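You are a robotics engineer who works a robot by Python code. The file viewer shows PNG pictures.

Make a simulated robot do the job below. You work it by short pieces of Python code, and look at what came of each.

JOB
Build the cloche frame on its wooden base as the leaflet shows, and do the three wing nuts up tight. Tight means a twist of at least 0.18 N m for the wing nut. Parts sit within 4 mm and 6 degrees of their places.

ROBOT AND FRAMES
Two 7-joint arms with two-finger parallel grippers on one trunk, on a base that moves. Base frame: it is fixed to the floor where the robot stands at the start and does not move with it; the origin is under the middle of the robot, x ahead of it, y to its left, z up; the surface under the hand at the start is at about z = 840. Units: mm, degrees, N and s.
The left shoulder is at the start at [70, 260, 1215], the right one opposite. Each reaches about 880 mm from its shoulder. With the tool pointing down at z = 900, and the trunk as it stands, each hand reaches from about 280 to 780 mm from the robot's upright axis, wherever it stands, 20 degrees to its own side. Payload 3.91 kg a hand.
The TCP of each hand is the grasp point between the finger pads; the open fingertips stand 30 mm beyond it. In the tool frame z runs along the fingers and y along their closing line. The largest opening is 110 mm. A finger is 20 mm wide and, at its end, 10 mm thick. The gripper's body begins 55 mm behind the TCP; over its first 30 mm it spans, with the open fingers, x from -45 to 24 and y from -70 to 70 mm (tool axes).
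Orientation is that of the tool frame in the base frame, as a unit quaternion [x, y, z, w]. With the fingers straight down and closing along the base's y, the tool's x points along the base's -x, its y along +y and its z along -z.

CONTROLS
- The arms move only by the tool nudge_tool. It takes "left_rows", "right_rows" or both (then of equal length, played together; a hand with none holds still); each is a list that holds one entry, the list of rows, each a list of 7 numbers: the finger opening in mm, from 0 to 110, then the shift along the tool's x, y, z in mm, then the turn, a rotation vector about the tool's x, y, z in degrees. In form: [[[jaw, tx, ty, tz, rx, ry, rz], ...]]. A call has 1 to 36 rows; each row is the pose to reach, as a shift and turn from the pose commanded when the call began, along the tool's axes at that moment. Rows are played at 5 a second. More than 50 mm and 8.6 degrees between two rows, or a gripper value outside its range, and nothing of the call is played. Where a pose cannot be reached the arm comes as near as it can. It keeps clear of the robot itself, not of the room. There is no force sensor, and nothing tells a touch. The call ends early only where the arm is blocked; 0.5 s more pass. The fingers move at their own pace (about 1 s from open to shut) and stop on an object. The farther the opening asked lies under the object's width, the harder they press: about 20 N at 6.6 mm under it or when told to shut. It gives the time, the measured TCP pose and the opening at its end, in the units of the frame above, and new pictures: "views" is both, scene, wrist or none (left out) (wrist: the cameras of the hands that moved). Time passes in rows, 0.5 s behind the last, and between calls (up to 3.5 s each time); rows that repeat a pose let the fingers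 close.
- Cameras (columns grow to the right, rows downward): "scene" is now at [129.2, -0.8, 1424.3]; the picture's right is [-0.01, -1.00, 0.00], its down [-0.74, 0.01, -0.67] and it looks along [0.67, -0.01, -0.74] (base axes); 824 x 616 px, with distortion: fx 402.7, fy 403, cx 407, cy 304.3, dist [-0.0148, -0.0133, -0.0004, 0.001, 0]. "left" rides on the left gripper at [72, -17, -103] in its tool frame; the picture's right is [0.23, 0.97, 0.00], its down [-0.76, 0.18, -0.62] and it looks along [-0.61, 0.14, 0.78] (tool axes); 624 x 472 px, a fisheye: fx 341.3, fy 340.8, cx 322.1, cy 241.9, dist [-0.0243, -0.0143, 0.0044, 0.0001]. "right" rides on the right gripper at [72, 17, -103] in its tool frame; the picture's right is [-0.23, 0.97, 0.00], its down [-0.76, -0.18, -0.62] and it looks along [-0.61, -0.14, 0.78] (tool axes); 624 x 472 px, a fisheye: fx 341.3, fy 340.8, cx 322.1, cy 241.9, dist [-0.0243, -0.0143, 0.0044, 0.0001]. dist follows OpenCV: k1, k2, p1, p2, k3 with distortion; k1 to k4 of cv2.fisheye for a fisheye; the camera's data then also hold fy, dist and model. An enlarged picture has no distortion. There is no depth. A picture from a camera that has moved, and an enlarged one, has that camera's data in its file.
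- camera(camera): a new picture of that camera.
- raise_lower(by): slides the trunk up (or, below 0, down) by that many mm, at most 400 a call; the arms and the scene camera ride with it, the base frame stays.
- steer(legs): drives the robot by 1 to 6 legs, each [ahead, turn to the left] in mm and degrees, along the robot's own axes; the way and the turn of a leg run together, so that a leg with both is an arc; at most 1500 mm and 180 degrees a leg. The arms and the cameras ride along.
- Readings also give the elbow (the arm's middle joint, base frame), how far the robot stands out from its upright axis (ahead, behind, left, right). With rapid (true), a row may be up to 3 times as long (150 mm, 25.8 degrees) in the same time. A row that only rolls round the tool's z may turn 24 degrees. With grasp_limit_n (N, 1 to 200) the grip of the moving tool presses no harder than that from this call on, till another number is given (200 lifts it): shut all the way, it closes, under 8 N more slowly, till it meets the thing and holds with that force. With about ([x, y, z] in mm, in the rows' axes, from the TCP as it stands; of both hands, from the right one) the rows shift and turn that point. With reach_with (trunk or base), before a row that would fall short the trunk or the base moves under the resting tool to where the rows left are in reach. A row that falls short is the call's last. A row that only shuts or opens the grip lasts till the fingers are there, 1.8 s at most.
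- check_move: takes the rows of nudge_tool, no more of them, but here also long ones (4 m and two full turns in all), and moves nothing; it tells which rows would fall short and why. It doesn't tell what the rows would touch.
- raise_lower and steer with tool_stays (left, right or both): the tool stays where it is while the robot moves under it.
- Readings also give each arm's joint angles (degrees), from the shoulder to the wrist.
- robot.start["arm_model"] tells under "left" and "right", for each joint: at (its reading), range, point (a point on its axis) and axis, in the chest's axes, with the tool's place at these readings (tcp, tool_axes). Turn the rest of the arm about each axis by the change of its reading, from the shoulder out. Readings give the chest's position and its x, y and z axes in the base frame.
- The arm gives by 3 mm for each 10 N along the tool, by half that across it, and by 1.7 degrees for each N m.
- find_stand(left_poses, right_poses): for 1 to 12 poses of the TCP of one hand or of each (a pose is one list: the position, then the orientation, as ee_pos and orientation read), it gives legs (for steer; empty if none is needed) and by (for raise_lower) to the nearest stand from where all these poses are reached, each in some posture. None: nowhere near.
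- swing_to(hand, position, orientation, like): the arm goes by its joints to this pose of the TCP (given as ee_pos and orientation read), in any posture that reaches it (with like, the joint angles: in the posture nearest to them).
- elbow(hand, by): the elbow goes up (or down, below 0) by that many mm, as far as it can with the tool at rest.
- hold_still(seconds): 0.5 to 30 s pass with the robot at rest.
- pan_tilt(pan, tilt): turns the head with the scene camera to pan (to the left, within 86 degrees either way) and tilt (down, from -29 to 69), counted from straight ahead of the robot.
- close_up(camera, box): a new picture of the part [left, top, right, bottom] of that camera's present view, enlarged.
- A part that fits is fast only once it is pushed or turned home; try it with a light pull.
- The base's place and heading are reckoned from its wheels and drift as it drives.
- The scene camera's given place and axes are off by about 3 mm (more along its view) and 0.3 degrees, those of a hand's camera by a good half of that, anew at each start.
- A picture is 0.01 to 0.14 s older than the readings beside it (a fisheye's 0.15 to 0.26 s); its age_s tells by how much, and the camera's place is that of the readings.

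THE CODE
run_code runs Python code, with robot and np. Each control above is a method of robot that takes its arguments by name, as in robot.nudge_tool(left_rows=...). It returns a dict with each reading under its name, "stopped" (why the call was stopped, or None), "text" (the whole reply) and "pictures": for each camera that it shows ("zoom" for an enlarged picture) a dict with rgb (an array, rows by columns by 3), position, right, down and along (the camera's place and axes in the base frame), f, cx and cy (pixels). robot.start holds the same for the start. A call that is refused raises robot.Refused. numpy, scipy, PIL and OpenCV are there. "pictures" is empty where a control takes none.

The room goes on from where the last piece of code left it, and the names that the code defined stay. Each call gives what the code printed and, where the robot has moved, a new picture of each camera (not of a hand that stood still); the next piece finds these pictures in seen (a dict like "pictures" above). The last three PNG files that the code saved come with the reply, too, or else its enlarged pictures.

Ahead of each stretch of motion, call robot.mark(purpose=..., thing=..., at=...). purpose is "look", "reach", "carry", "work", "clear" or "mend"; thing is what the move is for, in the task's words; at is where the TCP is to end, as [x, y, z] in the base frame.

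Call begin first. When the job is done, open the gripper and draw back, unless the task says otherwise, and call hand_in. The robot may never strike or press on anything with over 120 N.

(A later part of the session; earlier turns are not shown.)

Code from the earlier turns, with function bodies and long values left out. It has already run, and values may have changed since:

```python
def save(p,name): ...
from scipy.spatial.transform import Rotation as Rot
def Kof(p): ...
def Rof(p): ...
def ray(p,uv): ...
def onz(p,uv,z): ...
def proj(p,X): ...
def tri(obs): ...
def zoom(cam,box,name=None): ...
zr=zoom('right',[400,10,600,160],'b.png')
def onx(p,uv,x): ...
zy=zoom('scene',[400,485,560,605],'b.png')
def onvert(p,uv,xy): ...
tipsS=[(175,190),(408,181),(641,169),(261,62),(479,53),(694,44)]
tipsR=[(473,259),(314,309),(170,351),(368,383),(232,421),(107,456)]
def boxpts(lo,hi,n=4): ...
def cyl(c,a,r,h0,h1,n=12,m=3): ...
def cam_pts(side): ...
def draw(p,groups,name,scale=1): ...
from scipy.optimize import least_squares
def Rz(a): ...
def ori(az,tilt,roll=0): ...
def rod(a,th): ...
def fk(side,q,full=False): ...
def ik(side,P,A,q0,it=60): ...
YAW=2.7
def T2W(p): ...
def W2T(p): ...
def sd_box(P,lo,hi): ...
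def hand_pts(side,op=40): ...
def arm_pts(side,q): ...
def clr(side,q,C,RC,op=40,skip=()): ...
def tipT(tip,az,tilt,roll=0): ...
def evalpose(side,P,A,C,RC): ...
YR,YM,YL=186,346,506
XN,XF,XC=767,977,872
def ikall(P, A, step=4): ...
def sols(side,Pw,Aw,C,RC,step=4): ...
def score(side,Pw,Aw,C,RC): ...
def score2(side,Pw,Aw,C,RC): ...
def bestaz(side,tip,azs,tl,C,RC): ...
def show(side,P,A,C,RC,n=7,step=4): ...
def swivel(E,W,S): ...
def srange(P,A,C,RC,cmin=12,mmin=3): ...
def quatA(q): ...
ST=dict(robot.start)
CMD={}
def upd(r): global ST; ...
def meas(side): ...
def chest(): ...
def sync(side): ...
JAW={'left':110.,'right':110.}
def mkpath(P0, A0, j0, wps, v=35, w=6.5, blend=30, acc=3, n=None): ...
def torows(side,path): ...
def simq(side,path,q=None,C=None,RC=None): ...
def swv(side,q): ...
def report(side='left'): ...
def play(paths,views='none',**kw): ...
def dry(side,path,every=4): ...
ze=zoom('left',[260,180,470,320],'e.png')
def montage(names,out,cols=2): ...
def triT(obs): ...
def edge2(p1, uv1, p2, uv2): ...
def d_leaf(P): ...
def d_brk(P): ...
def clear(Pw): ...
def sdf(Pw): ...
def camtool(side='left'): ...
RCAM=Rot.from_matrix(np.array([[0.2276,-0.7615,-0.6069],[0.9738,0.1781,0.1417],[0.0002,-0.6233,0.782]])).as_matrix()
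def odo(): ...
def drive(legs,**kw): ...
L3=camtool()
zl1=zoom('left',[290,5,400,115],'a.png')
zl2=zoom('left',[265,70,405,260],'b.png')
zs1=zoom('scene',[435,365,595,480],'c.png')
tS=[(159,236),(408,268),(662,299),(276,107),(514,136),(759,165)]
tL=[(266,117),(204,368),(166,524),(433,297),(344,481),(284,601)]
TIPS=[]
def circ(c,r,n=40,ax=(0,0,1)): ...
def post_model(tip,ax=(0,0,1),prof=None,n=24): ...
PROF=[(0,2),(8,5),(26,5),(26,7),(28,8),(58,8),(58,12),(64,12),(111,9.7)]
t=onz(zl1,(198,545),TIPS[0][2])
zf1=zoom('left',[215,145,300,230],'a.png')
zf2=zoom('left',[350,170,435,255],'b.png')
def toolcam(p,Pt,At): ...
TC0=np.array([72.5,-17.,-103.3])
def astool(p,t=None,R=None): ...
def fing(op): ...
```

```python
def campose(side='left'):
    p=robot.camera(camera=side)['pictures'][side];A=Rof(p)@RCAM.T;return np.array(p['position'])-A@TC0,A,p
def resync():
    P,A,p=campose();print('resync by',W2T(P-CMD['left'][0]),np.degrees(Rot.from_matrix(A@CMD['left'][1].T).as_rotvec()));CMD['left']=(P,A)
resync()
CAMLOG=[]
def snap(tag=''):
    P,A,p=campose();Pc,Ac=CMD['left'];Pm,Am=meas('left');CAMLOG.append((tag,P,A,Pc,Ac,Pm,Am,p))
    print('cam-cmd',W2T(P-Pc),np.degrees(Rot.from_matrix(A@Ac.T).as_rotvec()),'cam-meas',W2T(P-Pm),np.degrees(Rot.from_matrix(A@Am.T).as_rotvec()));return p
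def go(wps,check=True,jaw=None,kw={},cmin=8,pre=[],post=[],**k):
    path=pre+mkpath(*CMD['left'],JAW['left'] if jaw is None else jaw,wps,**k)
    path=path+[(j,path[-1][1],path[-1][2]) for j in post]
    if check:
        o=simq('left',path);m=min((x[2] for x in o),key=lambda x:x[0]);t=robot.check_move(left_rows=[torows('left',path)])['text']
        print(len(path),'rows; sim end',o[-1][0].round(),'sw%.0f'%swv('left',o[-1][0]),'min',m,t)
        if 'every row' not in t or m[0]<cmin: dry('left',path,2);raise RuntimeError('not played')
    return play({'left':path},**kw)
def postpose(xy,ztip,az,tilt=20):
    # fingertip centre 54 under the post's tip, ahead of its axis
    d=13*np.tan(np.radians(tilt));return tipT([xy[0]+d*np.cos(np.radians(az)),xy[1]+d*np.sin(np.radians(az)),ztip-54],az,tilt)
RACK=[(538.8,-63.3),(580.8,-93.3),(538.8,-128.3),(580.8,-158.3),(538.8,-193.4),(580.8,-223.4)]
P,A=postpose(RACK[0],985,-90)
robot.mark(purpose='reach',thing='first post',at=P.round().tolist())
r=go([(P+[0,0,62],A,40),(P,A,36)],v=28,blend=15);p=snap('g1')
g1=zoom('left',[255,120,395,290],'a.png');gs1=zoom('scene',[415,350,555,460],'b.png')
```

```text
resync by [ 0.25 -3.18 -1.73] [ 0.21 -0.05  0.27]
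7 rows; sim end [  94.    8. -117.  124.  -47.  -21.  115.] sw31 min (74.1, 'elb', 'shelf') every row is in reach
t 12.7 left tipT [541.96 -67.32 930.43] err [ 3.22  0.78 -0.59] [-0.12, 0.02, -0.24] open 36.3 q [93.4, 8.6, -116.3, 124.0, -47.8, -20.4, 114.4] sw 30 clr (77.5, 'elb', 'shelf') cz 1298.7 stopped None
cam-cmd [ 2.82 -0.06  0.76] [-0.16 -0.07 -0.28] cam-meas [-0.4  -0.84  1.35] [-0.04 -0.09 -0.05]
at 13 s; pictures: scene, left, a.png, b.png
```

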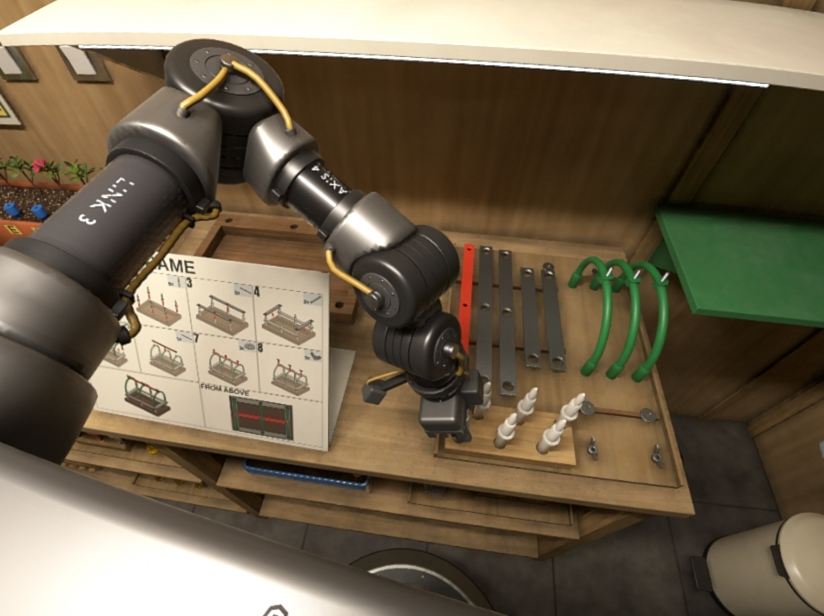

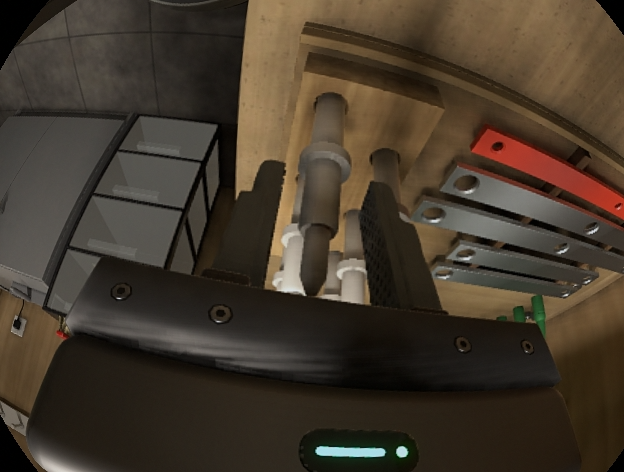

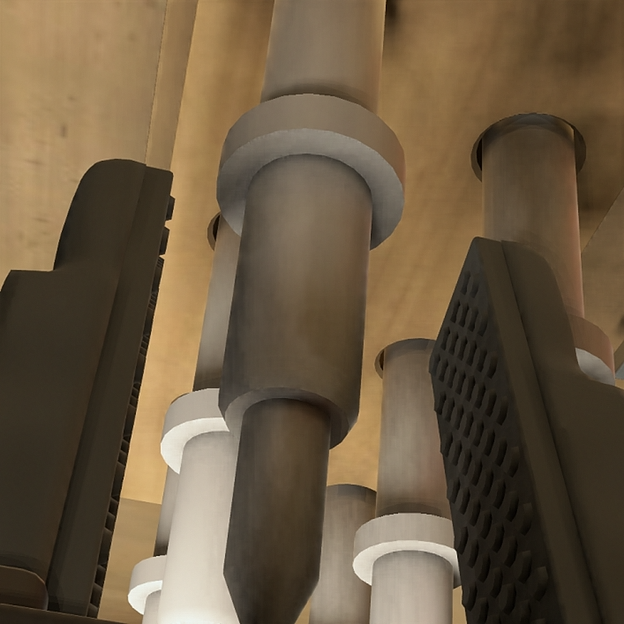

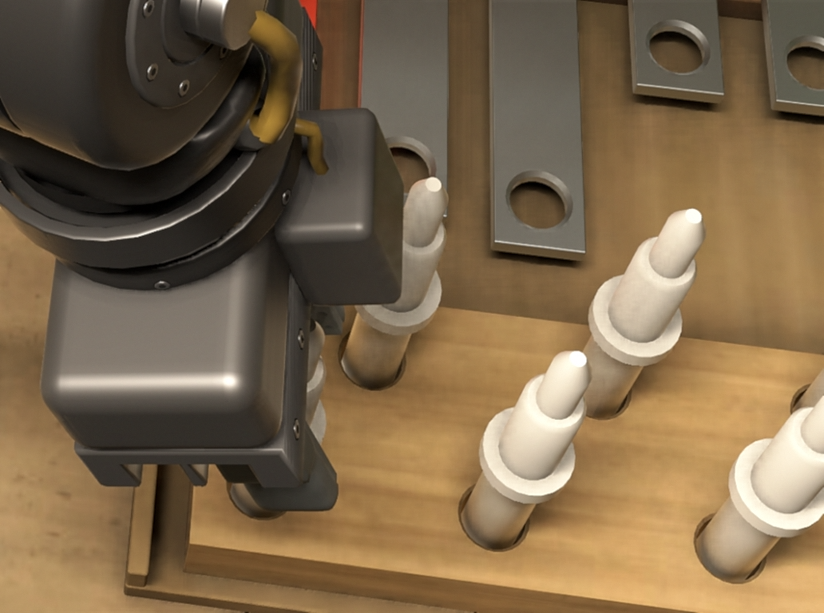

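```python
from scipy.ndimage import map_coordinates,gaussian_filter
def basis(ax):
    ax=np.array(ax,float);ax=ax/np.linalg.norm(ax);u=np.cross([0,1,0.],ax) if abs(ax[1])<.9 else np.cross([1,0,0.],ax);u/=np.linalg.norm(u);return u,np.cross(ax,u),ax
def e_sil(c,ax,r,h0,h1,o,n=8,r1=None,sides=(-1,1)):
    u,v,ax=basis(ax);w=o-c;w=w-ax*(w@ax);d=np.linalg.norm(w);w/=d;s=np.cross(ax,w);X=[];T=[]
    for sg in sides:
        for h in np.linspace(h0,h1,n):
            k=r/d;X.append(c+ax*h+r*(k*w+sg*np.sqrt(1-k*k)*s));T.append(ax)
    return np.array(X),np.array(T)
def e_arc(c,ax,r,o,a0=-80,a1=80,n=14):
    u,v,ax=basis(ax);w=o-c;w=w-ax*(w@ax);w/=np.linalg.norm(w);s=np.cross(ax,w);t=np.radians(np.linspace(a0,a1,n))
    return c+r*(np.outer(np.cos(t),w)+np.outer(np.sin(t),s)),-np.outer(np.sin(t),w)+np.outer(np.cos(t),s)
def e_line(a,b,n=8):
    a=np.array(a,float);b=np.array(b,float);t=np.linspace(0,1,n)[:,None];return a+(b-a)*t,np.tile((b-a)/np.linalg.norm(b-a),(n,1))
def cat(L): return np.vstack([x[0] for x in L]),np.vstack([x[1] for x in L])
def efit(pics,model,x0,sig,widths=(14,8,4,3),name=None,gmin=1.0):
    # model(x,o,k)->(points,tangents); sig: prior sigmas
    x0=np.array(x0,float);x=x0.copy();sig=np.array(sig,float)
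    ims=[gaussian_filter(np.sqrt(p['rgb'].astype(float))*16,(0.9,0.9,0)) for p in pics]
    for w in widths:
        obs=[]
        for k,(p,im) in enumerate(zip(pics,ims)):
            X,T=model(x,np.array(p['position']),k);uv=proj(p,X).reshape(-1,2);t=proj(p,X+T*0.1).reshape(-1,2)-uv;t/=np.linalg.norm(t,axis=1)[:,None]+1e-9;n=np.c_[-t[:,1],t[:,0]]
            s=np.arange(-w-1,w+1.01,0.25);pr=0
            for dt in(-2,-1,0,1,2):
                Q=uv[:,None,:]+n[:,None,:]*s[None,:,None]+t[:,None,:]*dt
                pr=pr+np.stack([map_coordinates(im[...,c],[Q[...,1],Q[...,0]],order=1,mode='nearest') for c in range(3)],-1)/5
            g=np.linalg.norm(pr[:,8:]-pr[:,:-8],axis=2)/2;ss=s[4:-4];gw=g*np.exp(-0.5*(ss/(0.8*w))**2);j=gw.argmax(1)
            for _ in range(4):
                ii=np.arange(len(j));j=np.where(g[ii,np.minimum(j+1,len(ss)-1)]>g[ii,j],np.minimum(j+1,len(ss)-1),np.where(g[ii,np.maximum(j-1,0)]>g[ii,j],np.maximum(j-1,0),j))
            H,W=im.shape[:2];ok=(g[np.arange(len(j)),j]>gmin)&(uv[:,0]>3)&(uv[:,0]<W-4)&(uv[:,1]>3)&(uv[:,1]<H-4)&(j>0)&(j<len(ss)-1)
            obs.append((uv+n*ss[j][:,None],n,ok))
        def f(x):
            r=[]
            for k,(p,(m,n,ok)) in enumerate(zip(pics,obs)):
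                X,_=model(x,np.array(p['position']),k);r.append((((proj(p,X).reshape(-1,2)-m)*n).sum(1))[ok])
            r=np.concatenate(r);c=max(0.6,w/6);r=np.sign(r)*c*np.sqrt(np.log1p((r/c)**2))
            return np.r_[r/0.7,(x-x0)/sig]
        sol=least_squares(f,x,x_scale=np.minimum(sig,1),diff_step=None);x=sol.x
    r=sol.fun[:-len(x)]*0.7;sd=np.sqrt(np.diag(np.linalg.inv(sol.jac.T@sol.jac)))
    print('  fit n',len(r),'med %.2f'%np.median(np.abs(r)),'inl %.2f'%(np.abs(r)<0.8).mean(),'sd',sd)
    if name:
        for k,p in enumerate(pics): draw(p,[model(x,np.array(p['position']),k)[0]],name%k if '%' in name else name)
    return x
def axv(a,b): v=np.array([np.tan(np.radians(a)),np.tan(np.radians(b)),1.]);return v/np.linalg.norm(v)
HC=60.;HC2=66.
def post_edges(tip,ax,o,low=(74,104),up=True,hc=None,hc2=None):
    hc=hc or HC;hc2=hc2 or HC2
    L=[e_sil(tip,ax,8,-low[1],-low[0],o,12),e_arc(tip-ax*hc,ax,12,o,-100,100,16),e_arc(tip-ax*hc2,ax,12,o,-70,70,12),e_arc(tip-ax*hc,ax,8,o,-70,70,8)]
    if up:L+=[e_sil(tip,ax,8,-52,-30,o,8),e_sil(tip,ax,5,-23,-11,o,6)]
    return cat(L)
g2=zoom('left',[285,50,375,160],'b.png')
x=efit([g1,g2],lambda x,o,k:post_edges(x[:3],axv(x[3],x[4]),o,hc2=x[5]),[*T2W([539.6,-63.3,985]),0,0,66],[3,3,3,1,1,1],name='f%d.png')
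print(W2T(x[:3]),x[3:]);P,A=CAMLOG[-1][1:3];print('in tool',A.T@(x[:3]-[0,0,42]-P))
x=efit([zl1],lambda x,o,k:cat([post_edges(x[:3],axv(x[3],x[4]),o,hc=x[5],hc2=x[6]),e_arc(x[:3],axv(x[3],x[4]),x[7],o,-180,160,12)]),[*T2W([539.6,-63.3,985]),0,0,60,66,2],[3,3,3,1,1,1,1,.5],name='f2.png')
print(W2T(x[:3]),x[3:])
```

```text
fit n 127 med 0.23 inl 0.88 sd [0.07 0.34 0.18 0.05 0.26 0.05]
[541.22 -64.92 985.03] [-0.09 -0.13 65.97]
in tool [-0.82 -0.38 18.32]
  fit n 92 med 0.22 inl 0.97 sd [0.06 0.39 0.59 0.05 0.3  0.46 0.53 0.03]
[539.37 -64.19 985.01] [-0.09  0.03 60.04 65.99  2.  ]
at 13 s; pictures: f0.png, f1.png, f2.png
```

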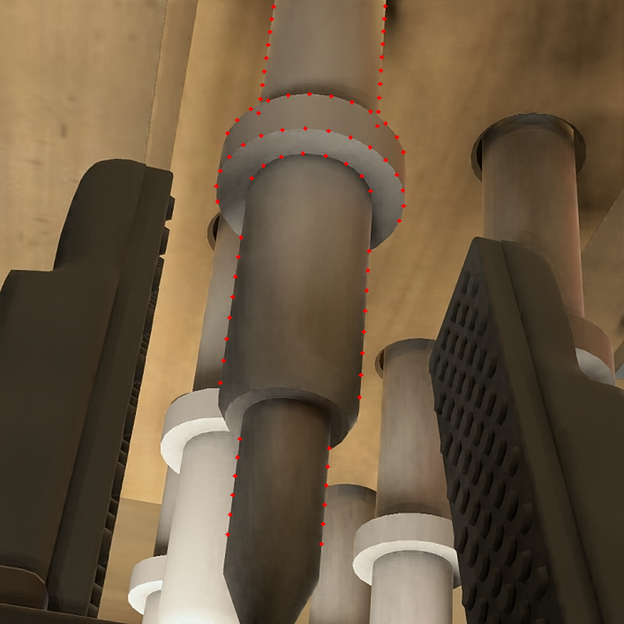

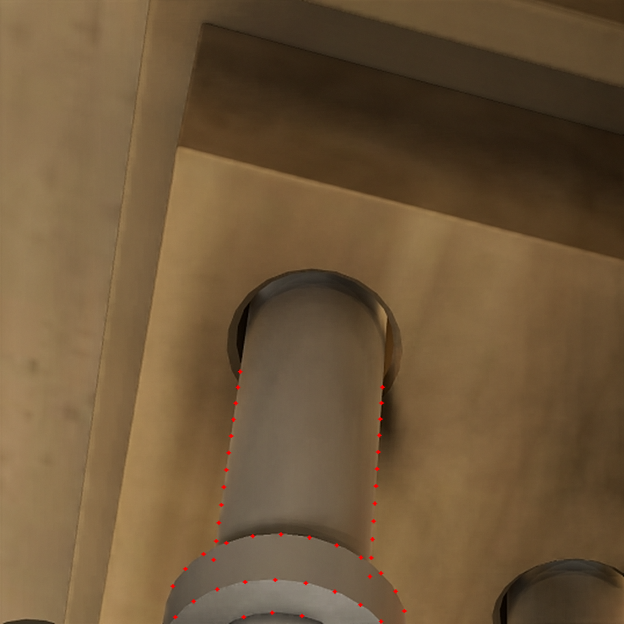

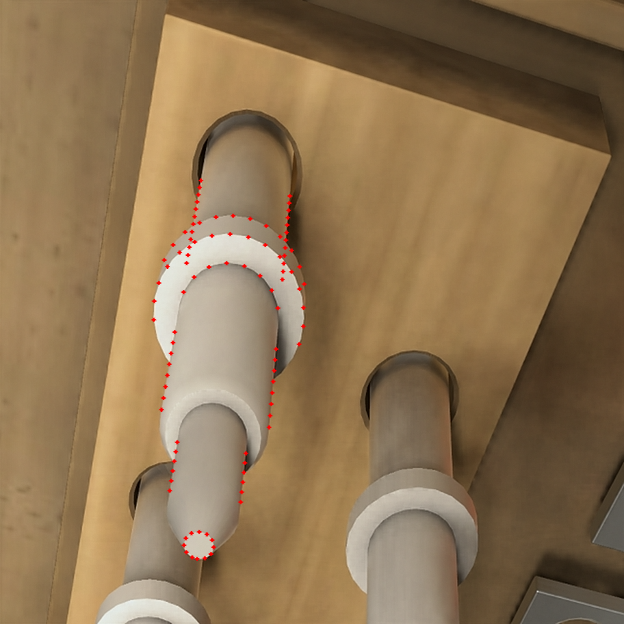

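```python
def hold(j,n=1): return [(j,*CMD['left'])]*n
P,A=CMD['left']
Pv,Av=postpose((830,70),1035,-25)
robot.mark(purpose='reach',thing='first post',at=P.round().tolist())
r=play({'left':hold(0)})
wps=[(P+[0,0,52],A,0,0.7),(*postpose((570,-25),1042,-80),0),(*postpose((720,-15),1040,-45),0),(Pv,Av,0)]
path=mkpath(P,A,0,wps,v=32,w=6,blend=18);dry('left',path,2)
print([ (W2T(p[1]+30*p[2][:,2])).round().tolist() for p in path[:8]])
```

```text
t 13.5 left tipT [539.24 -67.69 931.93] err [0.5  0.4  0.91] [-0.12, 0.02, -0.24] open 15.3 q [93.4, 8.5, -116.3, 124.0, -47.8, -20.5, 114.5] sw 30 clr (77.7, 'elb', 'shelf') cz 1298.7 stopped None
   0 [  94.    8. -116.  125.  -48.  -20.  116.] e0.0 sw30 (78.0, 'elb', 'shelf')
   2 [  99.    9. -113.  128.  -50.  -16.  120.] e0.0 sw31 (74.1, 'elb', 'shelf')
   4 [ 102.   14. -114.  130.  -51.  -16.  125.] e0.0 sw32 (75.6, 'elb', 'shelf')
   6 [ 102.   17. -115.  124.  -51.  -15.  130.] e0.0 sw33 (70.4, 'cam', 'leaf')
   8 [ 102.   17. -115.  117.  -52.  -14.  135.] e0.0 sw33 (59.9, 'cam', 'leaf')
   10 [ 102.   17. -115.  109.  -53.  -12.  140.] e0.0 sw34 (57.2, 'cam', 'leaf')
   12 [ 101.   20. -116.  102.  -53.  -10.  141.] e0.0 sw35 (38.2, 'cam', 'leaf')
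   14 [ 101.   22. -117.   94.  -53.   -7.  141.] e0.0 sw35 (21.2, 'w5', 'shelf')
   16 [ 100.   23. -118.   91.  -53.   -6.  140.] e0.0 sw36 (9.5, 'w5', 'shelf')
  min (9.5, 'w5', 'shelf') | every row is in reach
[[539.0, -68.0, 938.0], [539.0, -68.0, 952.0], [539.0, -68.0, 973.0], [549.0, -56.0, 985.0], [568.0, -36.0, 987.0], [591.0, -28.0, 988.0], [616.0, -27.0, 987.0], [641.0, -25.0, 987.0]]
at 14 s; pictures: scene, left
```

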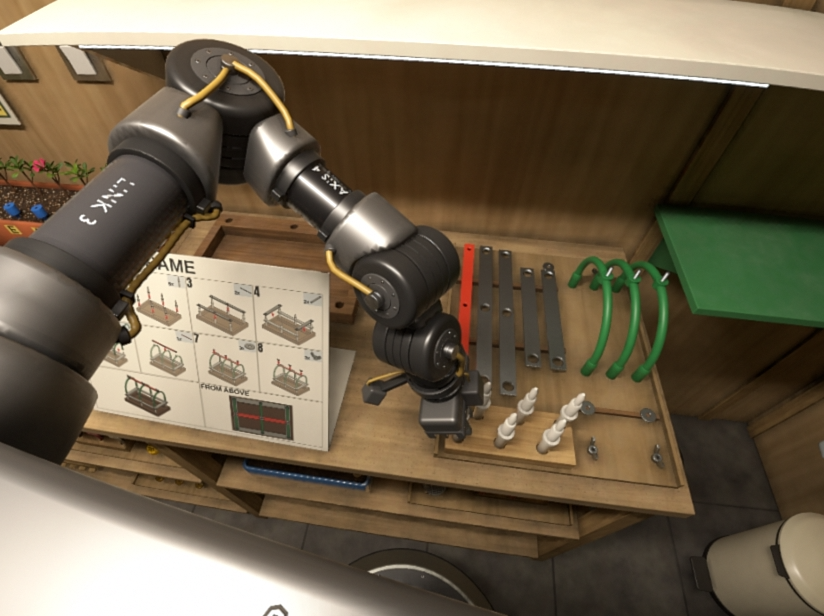

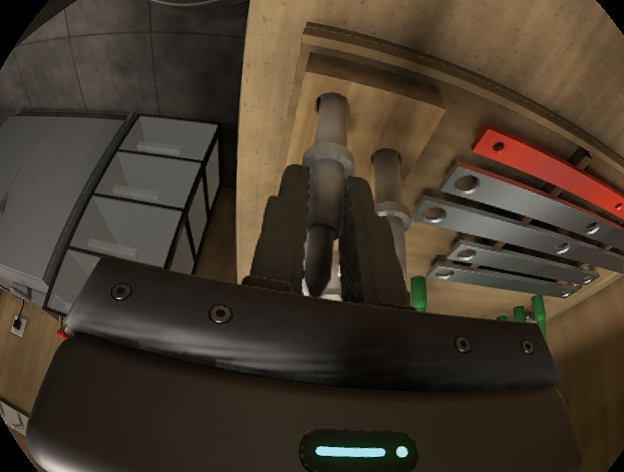

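```python
robot.mark(purpose='carry',thing='first post',at=T2W([700,0,1000]).round().tolist())
wps=[(P+[0,0,50],A,0,0.7),(*postpose((570,-25),1038,-80),0),(*postpose((700,-5),1025,-45),0)]
r=go(wps,v=32,w=6,blend=18);p=snap('c1')
h1=zoom('left',[275,40,385,200],'a.png')
C,RC=chest()
for nm,xy,az in[('via',(830,70),-25),('via',(830,70),-45),('farR',(XF,YR),0),('farR',(XF,YR),-25)]:
    print(nm,az);show('left',*postpose(xy,1022,az),C,RC,9,2)
```

```text
12 rows; sim end [ 100.   18. -116.  112.  -53.  -15.  143.] sw34 min (55.2, 'cam', 'leaf') every row is in reach
t 16.3 left tipT [706.04  -8.38 971.15] err [ 2.83 -0.13  0.21] [0.19, 0.3, 0.05] open 15.3 q [100.1, 17.6, -116.1, 111.3, -53.3, -15.0, 142.7] sw 34 clr (55.9, 'cam', 'leaf') cz 1301.2 stopped None
cam-cmd [ 1.59 -0.19  0.95] [ 0.17  0.27 -0.05] cam-meas [-1.24 -0.06  0.74] [-0.01 -0.02 -0.1 ]
via -25
    [  34.   -6.   -6.   94.    5. -109.  -14.] clr -31 mar 6 [ 503.  183. 1008.]
    [  35.   -4.  -11.   93.   16. -109.  -20.] clr -31 mar 6 [ 507.  195. 1009.]
    [  36.   -2.  -16.   93.   26. -109.  -26.] clr -31 mar 6 [ 512.  206. 1012.]
    [  36.  -13.   11.   92.  -31. -110.    6.] clr -30 mar 5 [ 501.  144. 1018.]
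    [  37.  -16.   17.   91.  -42. -111.   12.] clr -29 mar 4 [ 505.  132. 1026.]
    [  39.  -18.   22.   90.  -53. -112.   18.] clr -26 mar 3 [ 510.  121. 1035.]
    [ 79.  26. -80.  84. -78. -23. 126.] clr 19 mar 6 [ 628.  352. 1237.]
    [  97.   23. -114.   89.  -55.   -9.  138.] clr 20 mar 29 [ 636.  339. 1331.]
    [ 110.   13. -144.   92.  -30.    0.  152.] clr 27 mar 3 [ 633.  282. 1407.]
via -45
    [  36.   -8.   -1.   91.   13. -111.  -44.] clr -29 mar 4 [ 508.  170. 1016.]
    [  36.   -6.   -6.   91.   23. -111.  -50.] clr -29 mar 4 [ 513.  182. 1017.]
    [  37.   -4.  -11.   90.   34. -112.  -56.] clr -30 mar 3 [ 519.  194. 1020.]
    [  37.  -14.   13.   91.  -16. -111.  -28.] clr -28 mar 4 [ 505.  139. 1023.]
    [  38.  -16.   18.   90.  -27. -112.  -22.] clr -27 mar 3 [ 507.  129. 1030.]
    [  41.  -20.   30.   88.  -48. -114.  -10.] clr -24 mar 1 [ 516.  108. 1048.]
    [ 85.  28. -91.  84. -66. -10. 106.] clr 16 mar 18 [ 627.  369. 1268.]
    [ 100.   24. -122.   88.  -45.    1.  118.] clr 18 mar 25 [ 633.  348. 1347.]
    [ 110.   15. -146.   91.  -23.    6.  130.] clr 21 mar 1 [ 631.  300. 1404.]
farR 0
    [ 54.   3.   0.  55.   1. -89.   4.] clr -53 mar 26 [ 594.  240. 1104.]
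    [ 54.   5.   2.  54. -15. -89.  18.] clr -49 mar 26 [ 596.  250. 1107.]
    [ 56.   6.   2.  51. -30. -87.  32.] clr -39 mar 28 [ 601.  262. 1117.]
    [ 59.   9.  -1.  46. -44. -83.  46.] clr -26 mar 32 [ 609.  274. 1133.]
    [ 63.  11.  -8.  40. -56. -77.  60.] clr -12 mar 28 [ 619.  288. 1158.]
    [ 68.  -8.  22.  33.  64. -64. -64.] clr 16 mar 15 [ 625.  176. 1189.]
    [ 80.  16. -64.  27. -69. -29.  96.] clr 21 mar 15 [ 643.  291. 1248.]
    [  90.   16. -110.   37.  -60.    5.  124.] clr 3 mar 24 [ 647.  289. 1288.]
    [  99.   12. -146.   49.  -36.   22.  152.] clr -1 mar 1 [ 647.  278. 1333.]
farR -25
    [ 55.   2.  12.  53.  -3. -90. -24.] clr -45 mar 25 [ 598.  235. 1111.]
    [ 56.   3.  13.  51. -19. -89. -10.] clr -42 mar 26 [ 600.  246. 1114.]
    [ 57.  -1.  10.  50.  26. -88. -50.] clr -32 mar 22 [ 604.  217. 1124.]
    [ 60.   8.  10.  43. -46. -83.  16.] clr -24 mar 31 [ 611.  275. 1138.]
    [ 64.  -4.  16.  39.  52. -80. -76.] clr -7 mar 19 [ 620.  198. 1163.]
    [ 69.  15. -14.  28. -64. -61.  42.] clr 24 mar 20 [ 630.  305. 1197.]
    [ 84.  16. -81.  22. -67.  -4.  76.] clr 10 mar 17 [ 645.  289. 1264.]
    [  91.   18. -116.   38.  -53.   17.  102.] clr 3 mar 31 [ 644.  307. 1292.]
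    [  98.   16. -146.   49.  -29.   28.  128.] clr 0 mar 1 [ 644.  301. 1330.]
at 16 s; pictures: scene, left, a.png
```

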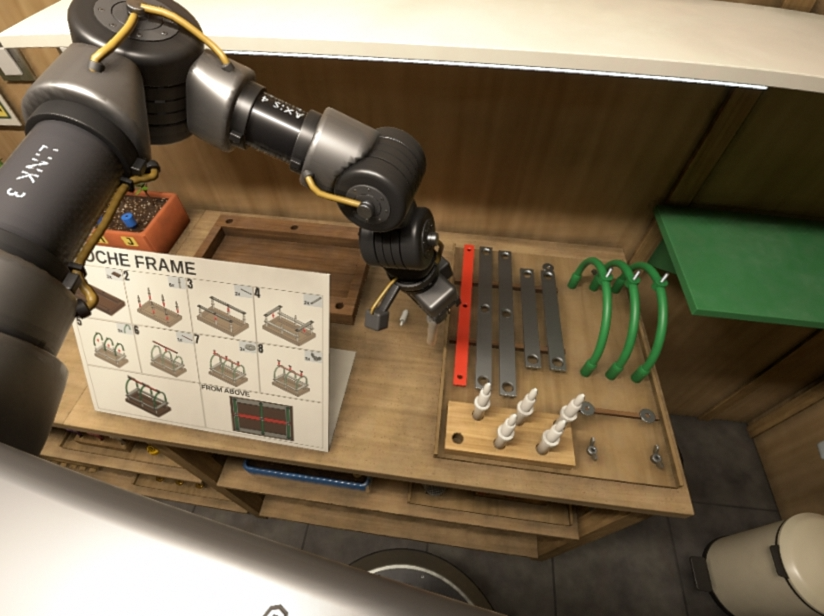

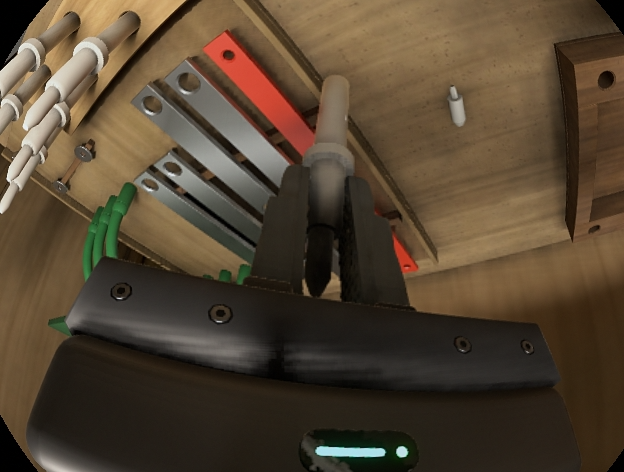

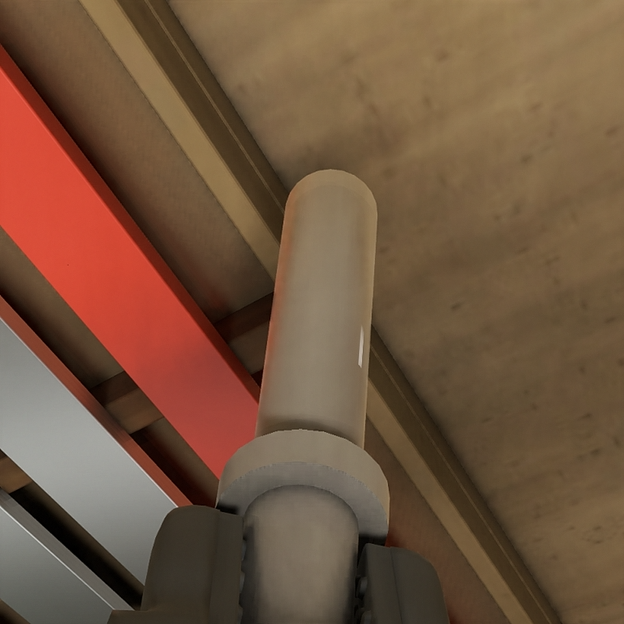

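```python
h2=zoom('left',[290,55,375,130],'b.png')
hb=zoom('left',[545,30,624,125],'c.png')
sb=zoom('scene',[300,270,400,345],'d.png')
P,A=CAMLOG[-1][1:3]
t0=P+30*A[:,2]+[0,0,54]-4.7*Rz(-45+YAW)@[1,0,0]
x=efit([h1,h2],lambda x,o,k:cat([post_edges(x[:3],axv(x[3],x[4]),o,low=(74,125),up=False),e_arc(x[:3]-x[5]*axv(x[3],x[4]),axv(x[3],x[4]),8,o,-60,60,10)]),[*t0,0,0,137],[3,3,3,1.5,1.5,5],name='f%d.png')
print(x,'tip in tool',A.T@(x[:3]-P))
montage(['f0.png','f1.png'],'a.png');montage(['c.png','d.png'],'b.png');save(h2,'c.png')
```

```text
fit n 94 med 0.24 inl 0.98 sd [0.54 0.35 0.38 0.3  0.19 0.64]
[ 702.59   27.92 1025.54    0.19   -0.29  133.78] tip in tool [-14.79   1.06 -21.69]
at 16 s; pictures: a.png, b.png, c.png
```

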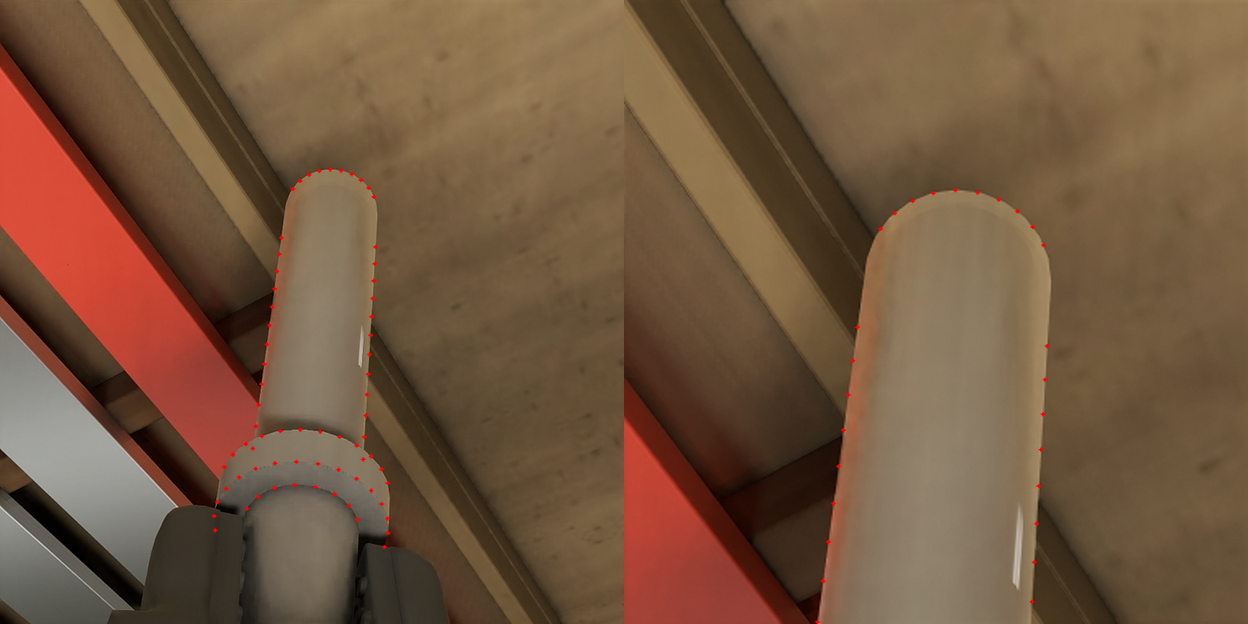

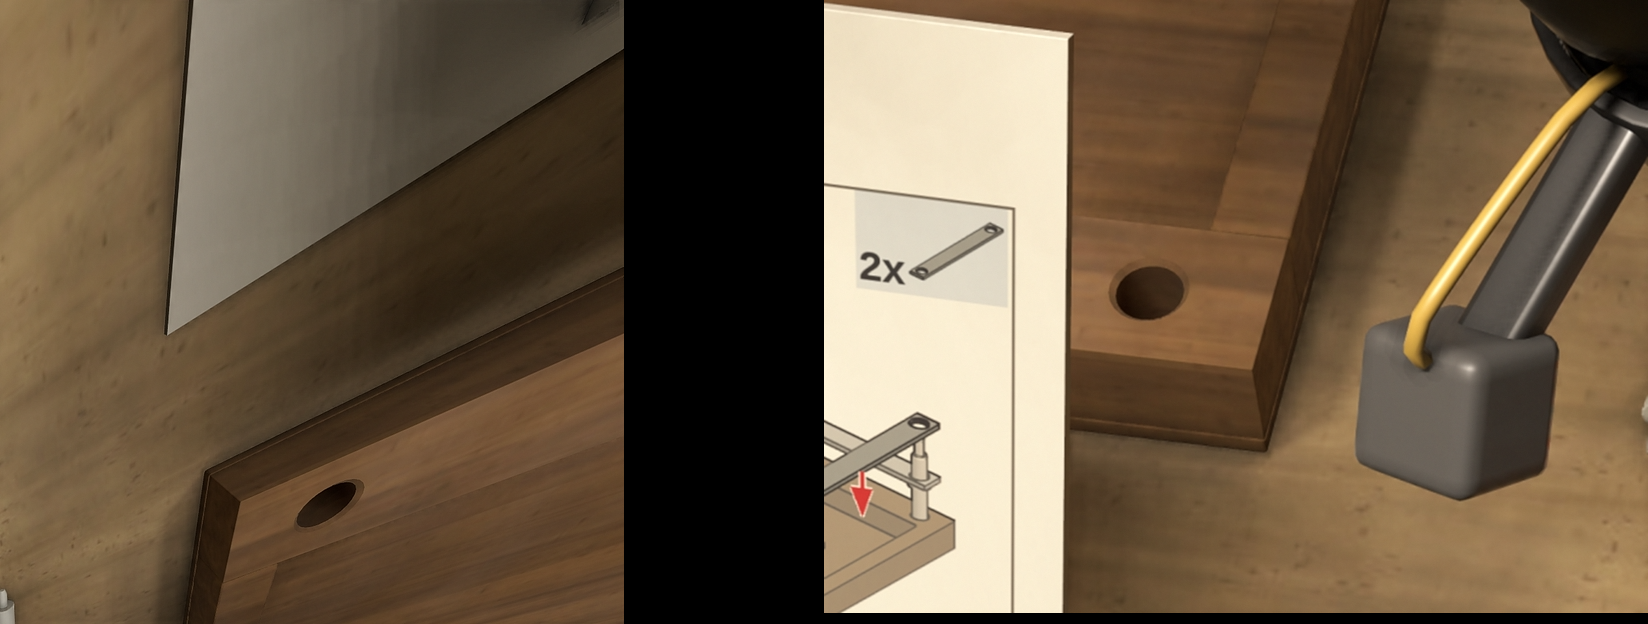

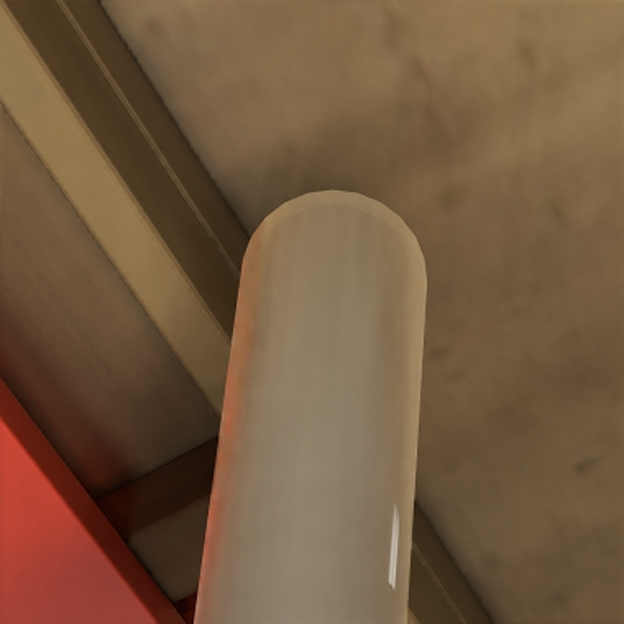

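```python
print(triT([(hb,(330,503)),(sb,(324,289))]),W2T(onz(hb,(330,503),876)))
for az in(-50,-60,-70):
    wps=[(*postpose((765,90),1026,(az-45)/2),0),(*postpose((768,184),1024,az),0)]
    path=mkpath(*CMD['left'],0,wps,v=30,w=6,blend=30);path+=mkpath(*path[-1][1:],0,[(*postpose((768,184),985,az),0)]);print(az);dry('left',path,3)
```

```text
(array([774.91, 187.54, 870.49]), array([1.75, 1.75])) [772.66 184.36 876.  ]
-50
   0 [ 100.   19. -116.  112.  -53.  -15.  141.] e0.0 sw34 (45.8, 'cam', 'leaf')
   3 [ 101.   29. -119.  107.  -49.  -10.  125.] e0.0 sw33 (-0.6, 'cam', 'leaf')
   6 [ 102.   41. -122.  106.  -46.   -5.  111.] e0.0 sw33 (9.1, 'cam', 'leaf')
   9 [ 102.   44. -123.  106.  -45.   -4.  106.] e0.0 sw33 (13.3, 'cam', 'leaf')
   12 [  98.   43. -124.  103.  -42.   -6.  104.] e0.0 sw34 (22.8, 'w6', 'leaf')
  min (-1.9, 'cam', 'leaf') | every row is in reach
-60
   0 [ 100.   19. -116.  112.  -53.  -15.  141.] e0.0 sw34 (46.1, 'cam', 'leaf')
   3 [ 101.   28. -119.  107.  -48.   -9.  123.] e0.0 sw33 (1.4, 'cam', 'leaf')
   6 [ 102.   38. -122.  105.  -45.   -3.  106.] e0.0 sw33 (17.5, 'cam', 'leaf')
   9 [ 103.   44. -124.  104.  -44.    1.   96.] e0.0 sw33 (23.4, 'cam', 'leaf')
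   12 [  99.   44. -125.  102.  -41.   -1.   94.] e0.0 sw34 (33.4, 'w6', 'leaf')
   13 [  98.   43. -125.  101.  -40.   -1.   93.] e0.0 sw35 (31.1, 'w6', 'leaf')
  min (-0.9, 'cam', 'leaf') | every row is in reach
-70
   0 [ 100.   19. -116.  111.  -52.  -15.  140.] e0.0 sw34 (45.3, 'cam', 'leaf')
   3 [ 101.   29. -119.  107.  -47.   -8.  119.] e0.0 sw33 (-3.0, 'cam', 'leaf')
   6 [ 102.   38. -122.  103.  -44.    1.   98.] e0.0 sw34 (28.0, 'cam', 'leaf')
   9 [ 103.   44. -125.  101.  -43.    7.   85.] e0.0 sw34 (34.7, 'w5', 'shelf')
   12 [  99.   43. -126.   99.  -40.    5.   83.] e0.0 sw36 (42.9, 'w6', 'leaf')
   13 [  99.   43. -126.   99.  -40.    5.   83.] e0.0 sw36 (41.0, 'w6', 'leaf')
  min (-3.0, 'cam', 'leaf') | every row is in reach
at 16 s; pictures: scene
```

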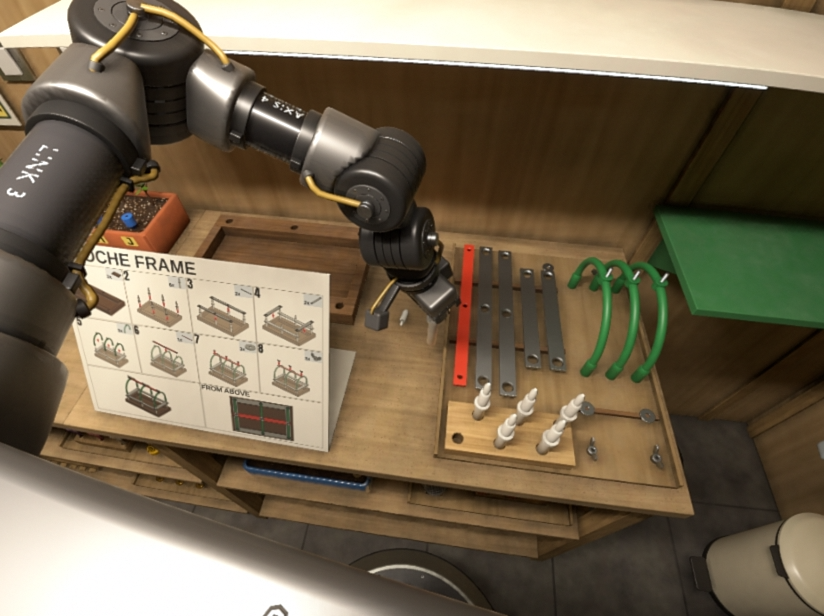

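```python
Pt,At=postpose((771,185),1023,-68)
robot.mark(purpose='carry',thing='first post',at=Pt.round().tolist())
wps=[(*postpose((778,10),1026,-62),0),(Pt,At,0)]
r=go(wps,v=30,w=6,blend=25);p=snap('h1')
h1=zoom('left',[275,30,385,190],'a.png');h2=zoom('left',[285,35,385,135],'b.png');sb=zoom('scene',[295,235,415,345],'c.png')
```

```text
11 rows; sim end [ 104.   44. -125.  101.  -43.    6.   87.] sw35 min (28.6, 'cam', 'leaf') every row is in reach
t 19.1 left tipT [773.01 181.62 968.13] err [ 0.23  1.05 -0.89] [-0.06, -0.09, -0.23] open 15.3 q [102.2, 44.3, -123.0, 100.7, -44.4, 5.9, 85.9] sw 33 clr (33.7, 'w5', 'shelf') cz 1301.7 stopped None
cam-cmd [0.91 0.33 1.55] [-0.   -0.11 -0.2 ] cam-meas [ 0.68 -0.73  2.44] [ 0.06 -0.02  0.03]
at 19 s; pictures: scene, left, a.png, b.png, c.png
```

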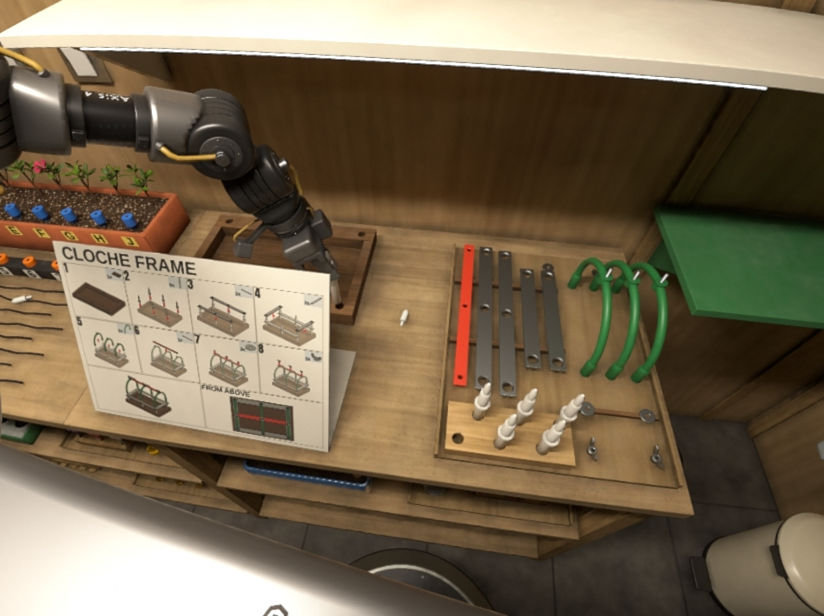

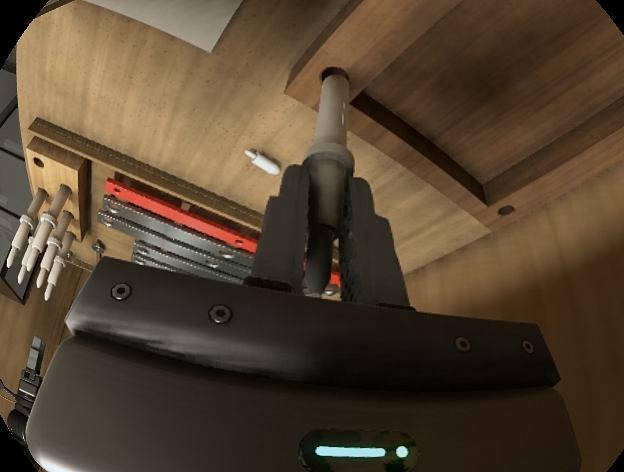

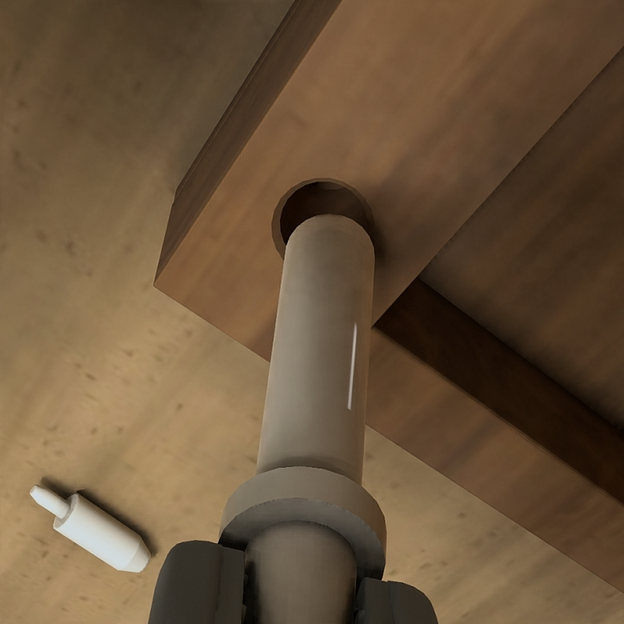

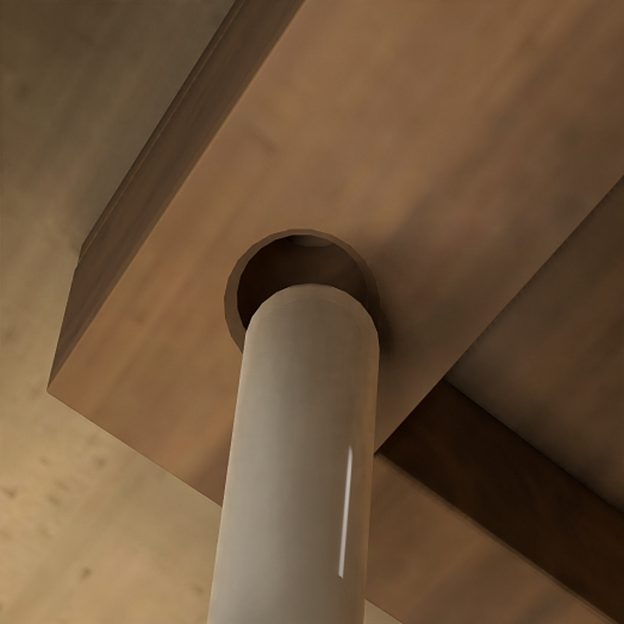

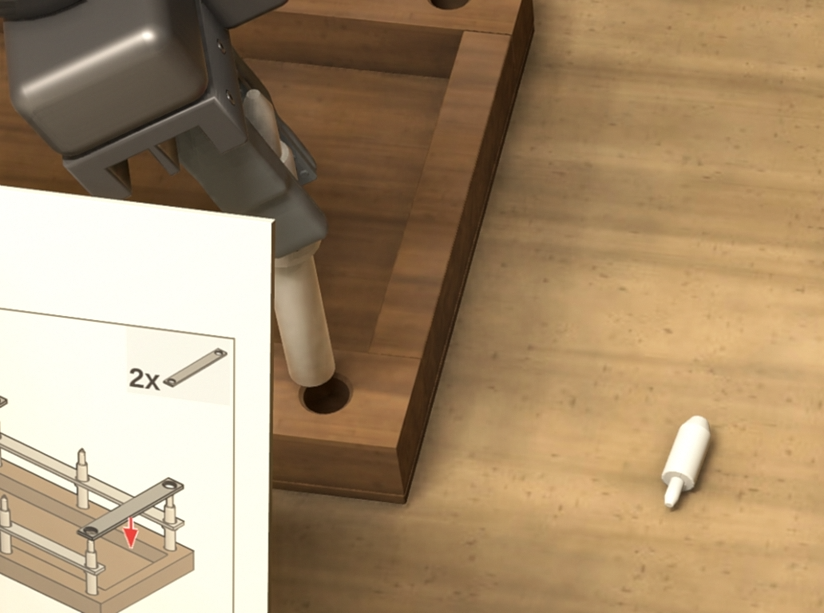

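```python
def fitpost(pics,t0,name=None):
    x=efit(pics,lambda x,o,k:cat([post_edges(x[:3],axv(x[3],x[4]),o,low=(74,125),up=False),e_arc(x[:3]-134*axv(x[3],x[4]),axv(x[3],x[4]),8,o,-60,60,10)]),[*t0,0,0],[3,3,3,1.5,1.5],name=name)
    return x[:3],axv(x[3],x[4])
P,A=CAMLOG[-1][1:3]
tip,ax=fitpost([h1,h2],P+A@[-14.8,1.06,-21.7]);foot=tip-134*ax;print('foot',W2T(foot),ax*57.3,'tip in tool',A.T@(tip-P))
Z=(0,0,1)
x=efit([h2],lambda x,o,k:cat([e_arc(x[:3],Z,x[3],o,-105,95,20),e_arc(x[:3]-[0,0,x[5]],Z,x[4],o,-100,80,20)]),[*onz(h2,(303,308),876),9.8,8.3,1.5],[3,3,.01,1,1,.3],widths=(5,3,2),name='a.png');holeh=x[:3];print('hole',W2T(holeh),x[3:])
xs=efit([sb],lambda x,o,k:cat([e_arc(x[:3],Z,x[3],o,-120,120,20)]),[*onz(sb,(325,393),873),9.8],[3,3,.01,1],widths=(3,2,2),name='b.png');print('hole scene',W2T(xs[:3]),xs[3])
xp=efit([sb],lambda x,o,k:cat([e_arc(x[:3],Z,8,o,-70,70,10),e_sil(x[:3],Z,8,5,45,o,8)]),[*onz(sb,(311,368),888)],[3,3,.01],widths=(4,3,2),name='c.png');print('foot scene',W2T(xp))
def perp(p,X): d=X-np.array(p['position']);d/=np.linalg.norm(d);return np.eye(3)-np.outer(d,d)
M=np.vstack([perp(h2,holeh),perp(sb,xp)]);b=np.r_[perp(h2,holeh)@(foot-holeh),perp(sb,xp)@(xp-xs[:3])]
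d,res,*_=np.linalg.lstsq(M,b,rcond=None);print('foot - hole',W2T(d),res,'-> hole z',foot[2]-d[2])
hf=zoom('left',[465,170,555,250],'d.png');montage(['a.png','b.png','c.png','d.png'],'a.png')
```

```text
fit n 96 med 0.24 inl 0.99 sd [0.18 0.27 0.29 0.05 0.07]
foot [773.77 184.86 890.09] [-0.27  0.02 57.3 ] tip in tool [-14.65   1.06 -21.64]
  fit n 38 med 0.08 inl 1.00 sd [0.03 0.05 0.01 0.04 0.05 0.14]
hole [774.06 181.14 876.  ] [9.74 8.25 1.48]
  fit n 20 med 0.23 inl 0.95 sd [0.14 0.1  0.01 0.08]
hole scene [771.5  186.84 873.  ] 9.671203879061295
  fit n 25 med 0.29 inl 1.00 sd [0.12 0.09 0.01]
foot scene [769.87 189.17 888.  ]
foot - hole [ 0.1   3.05 12.75] [0.] -> hole z 877.3388408700616
at 19 s; pictures: c.png, d.png, a.png
```

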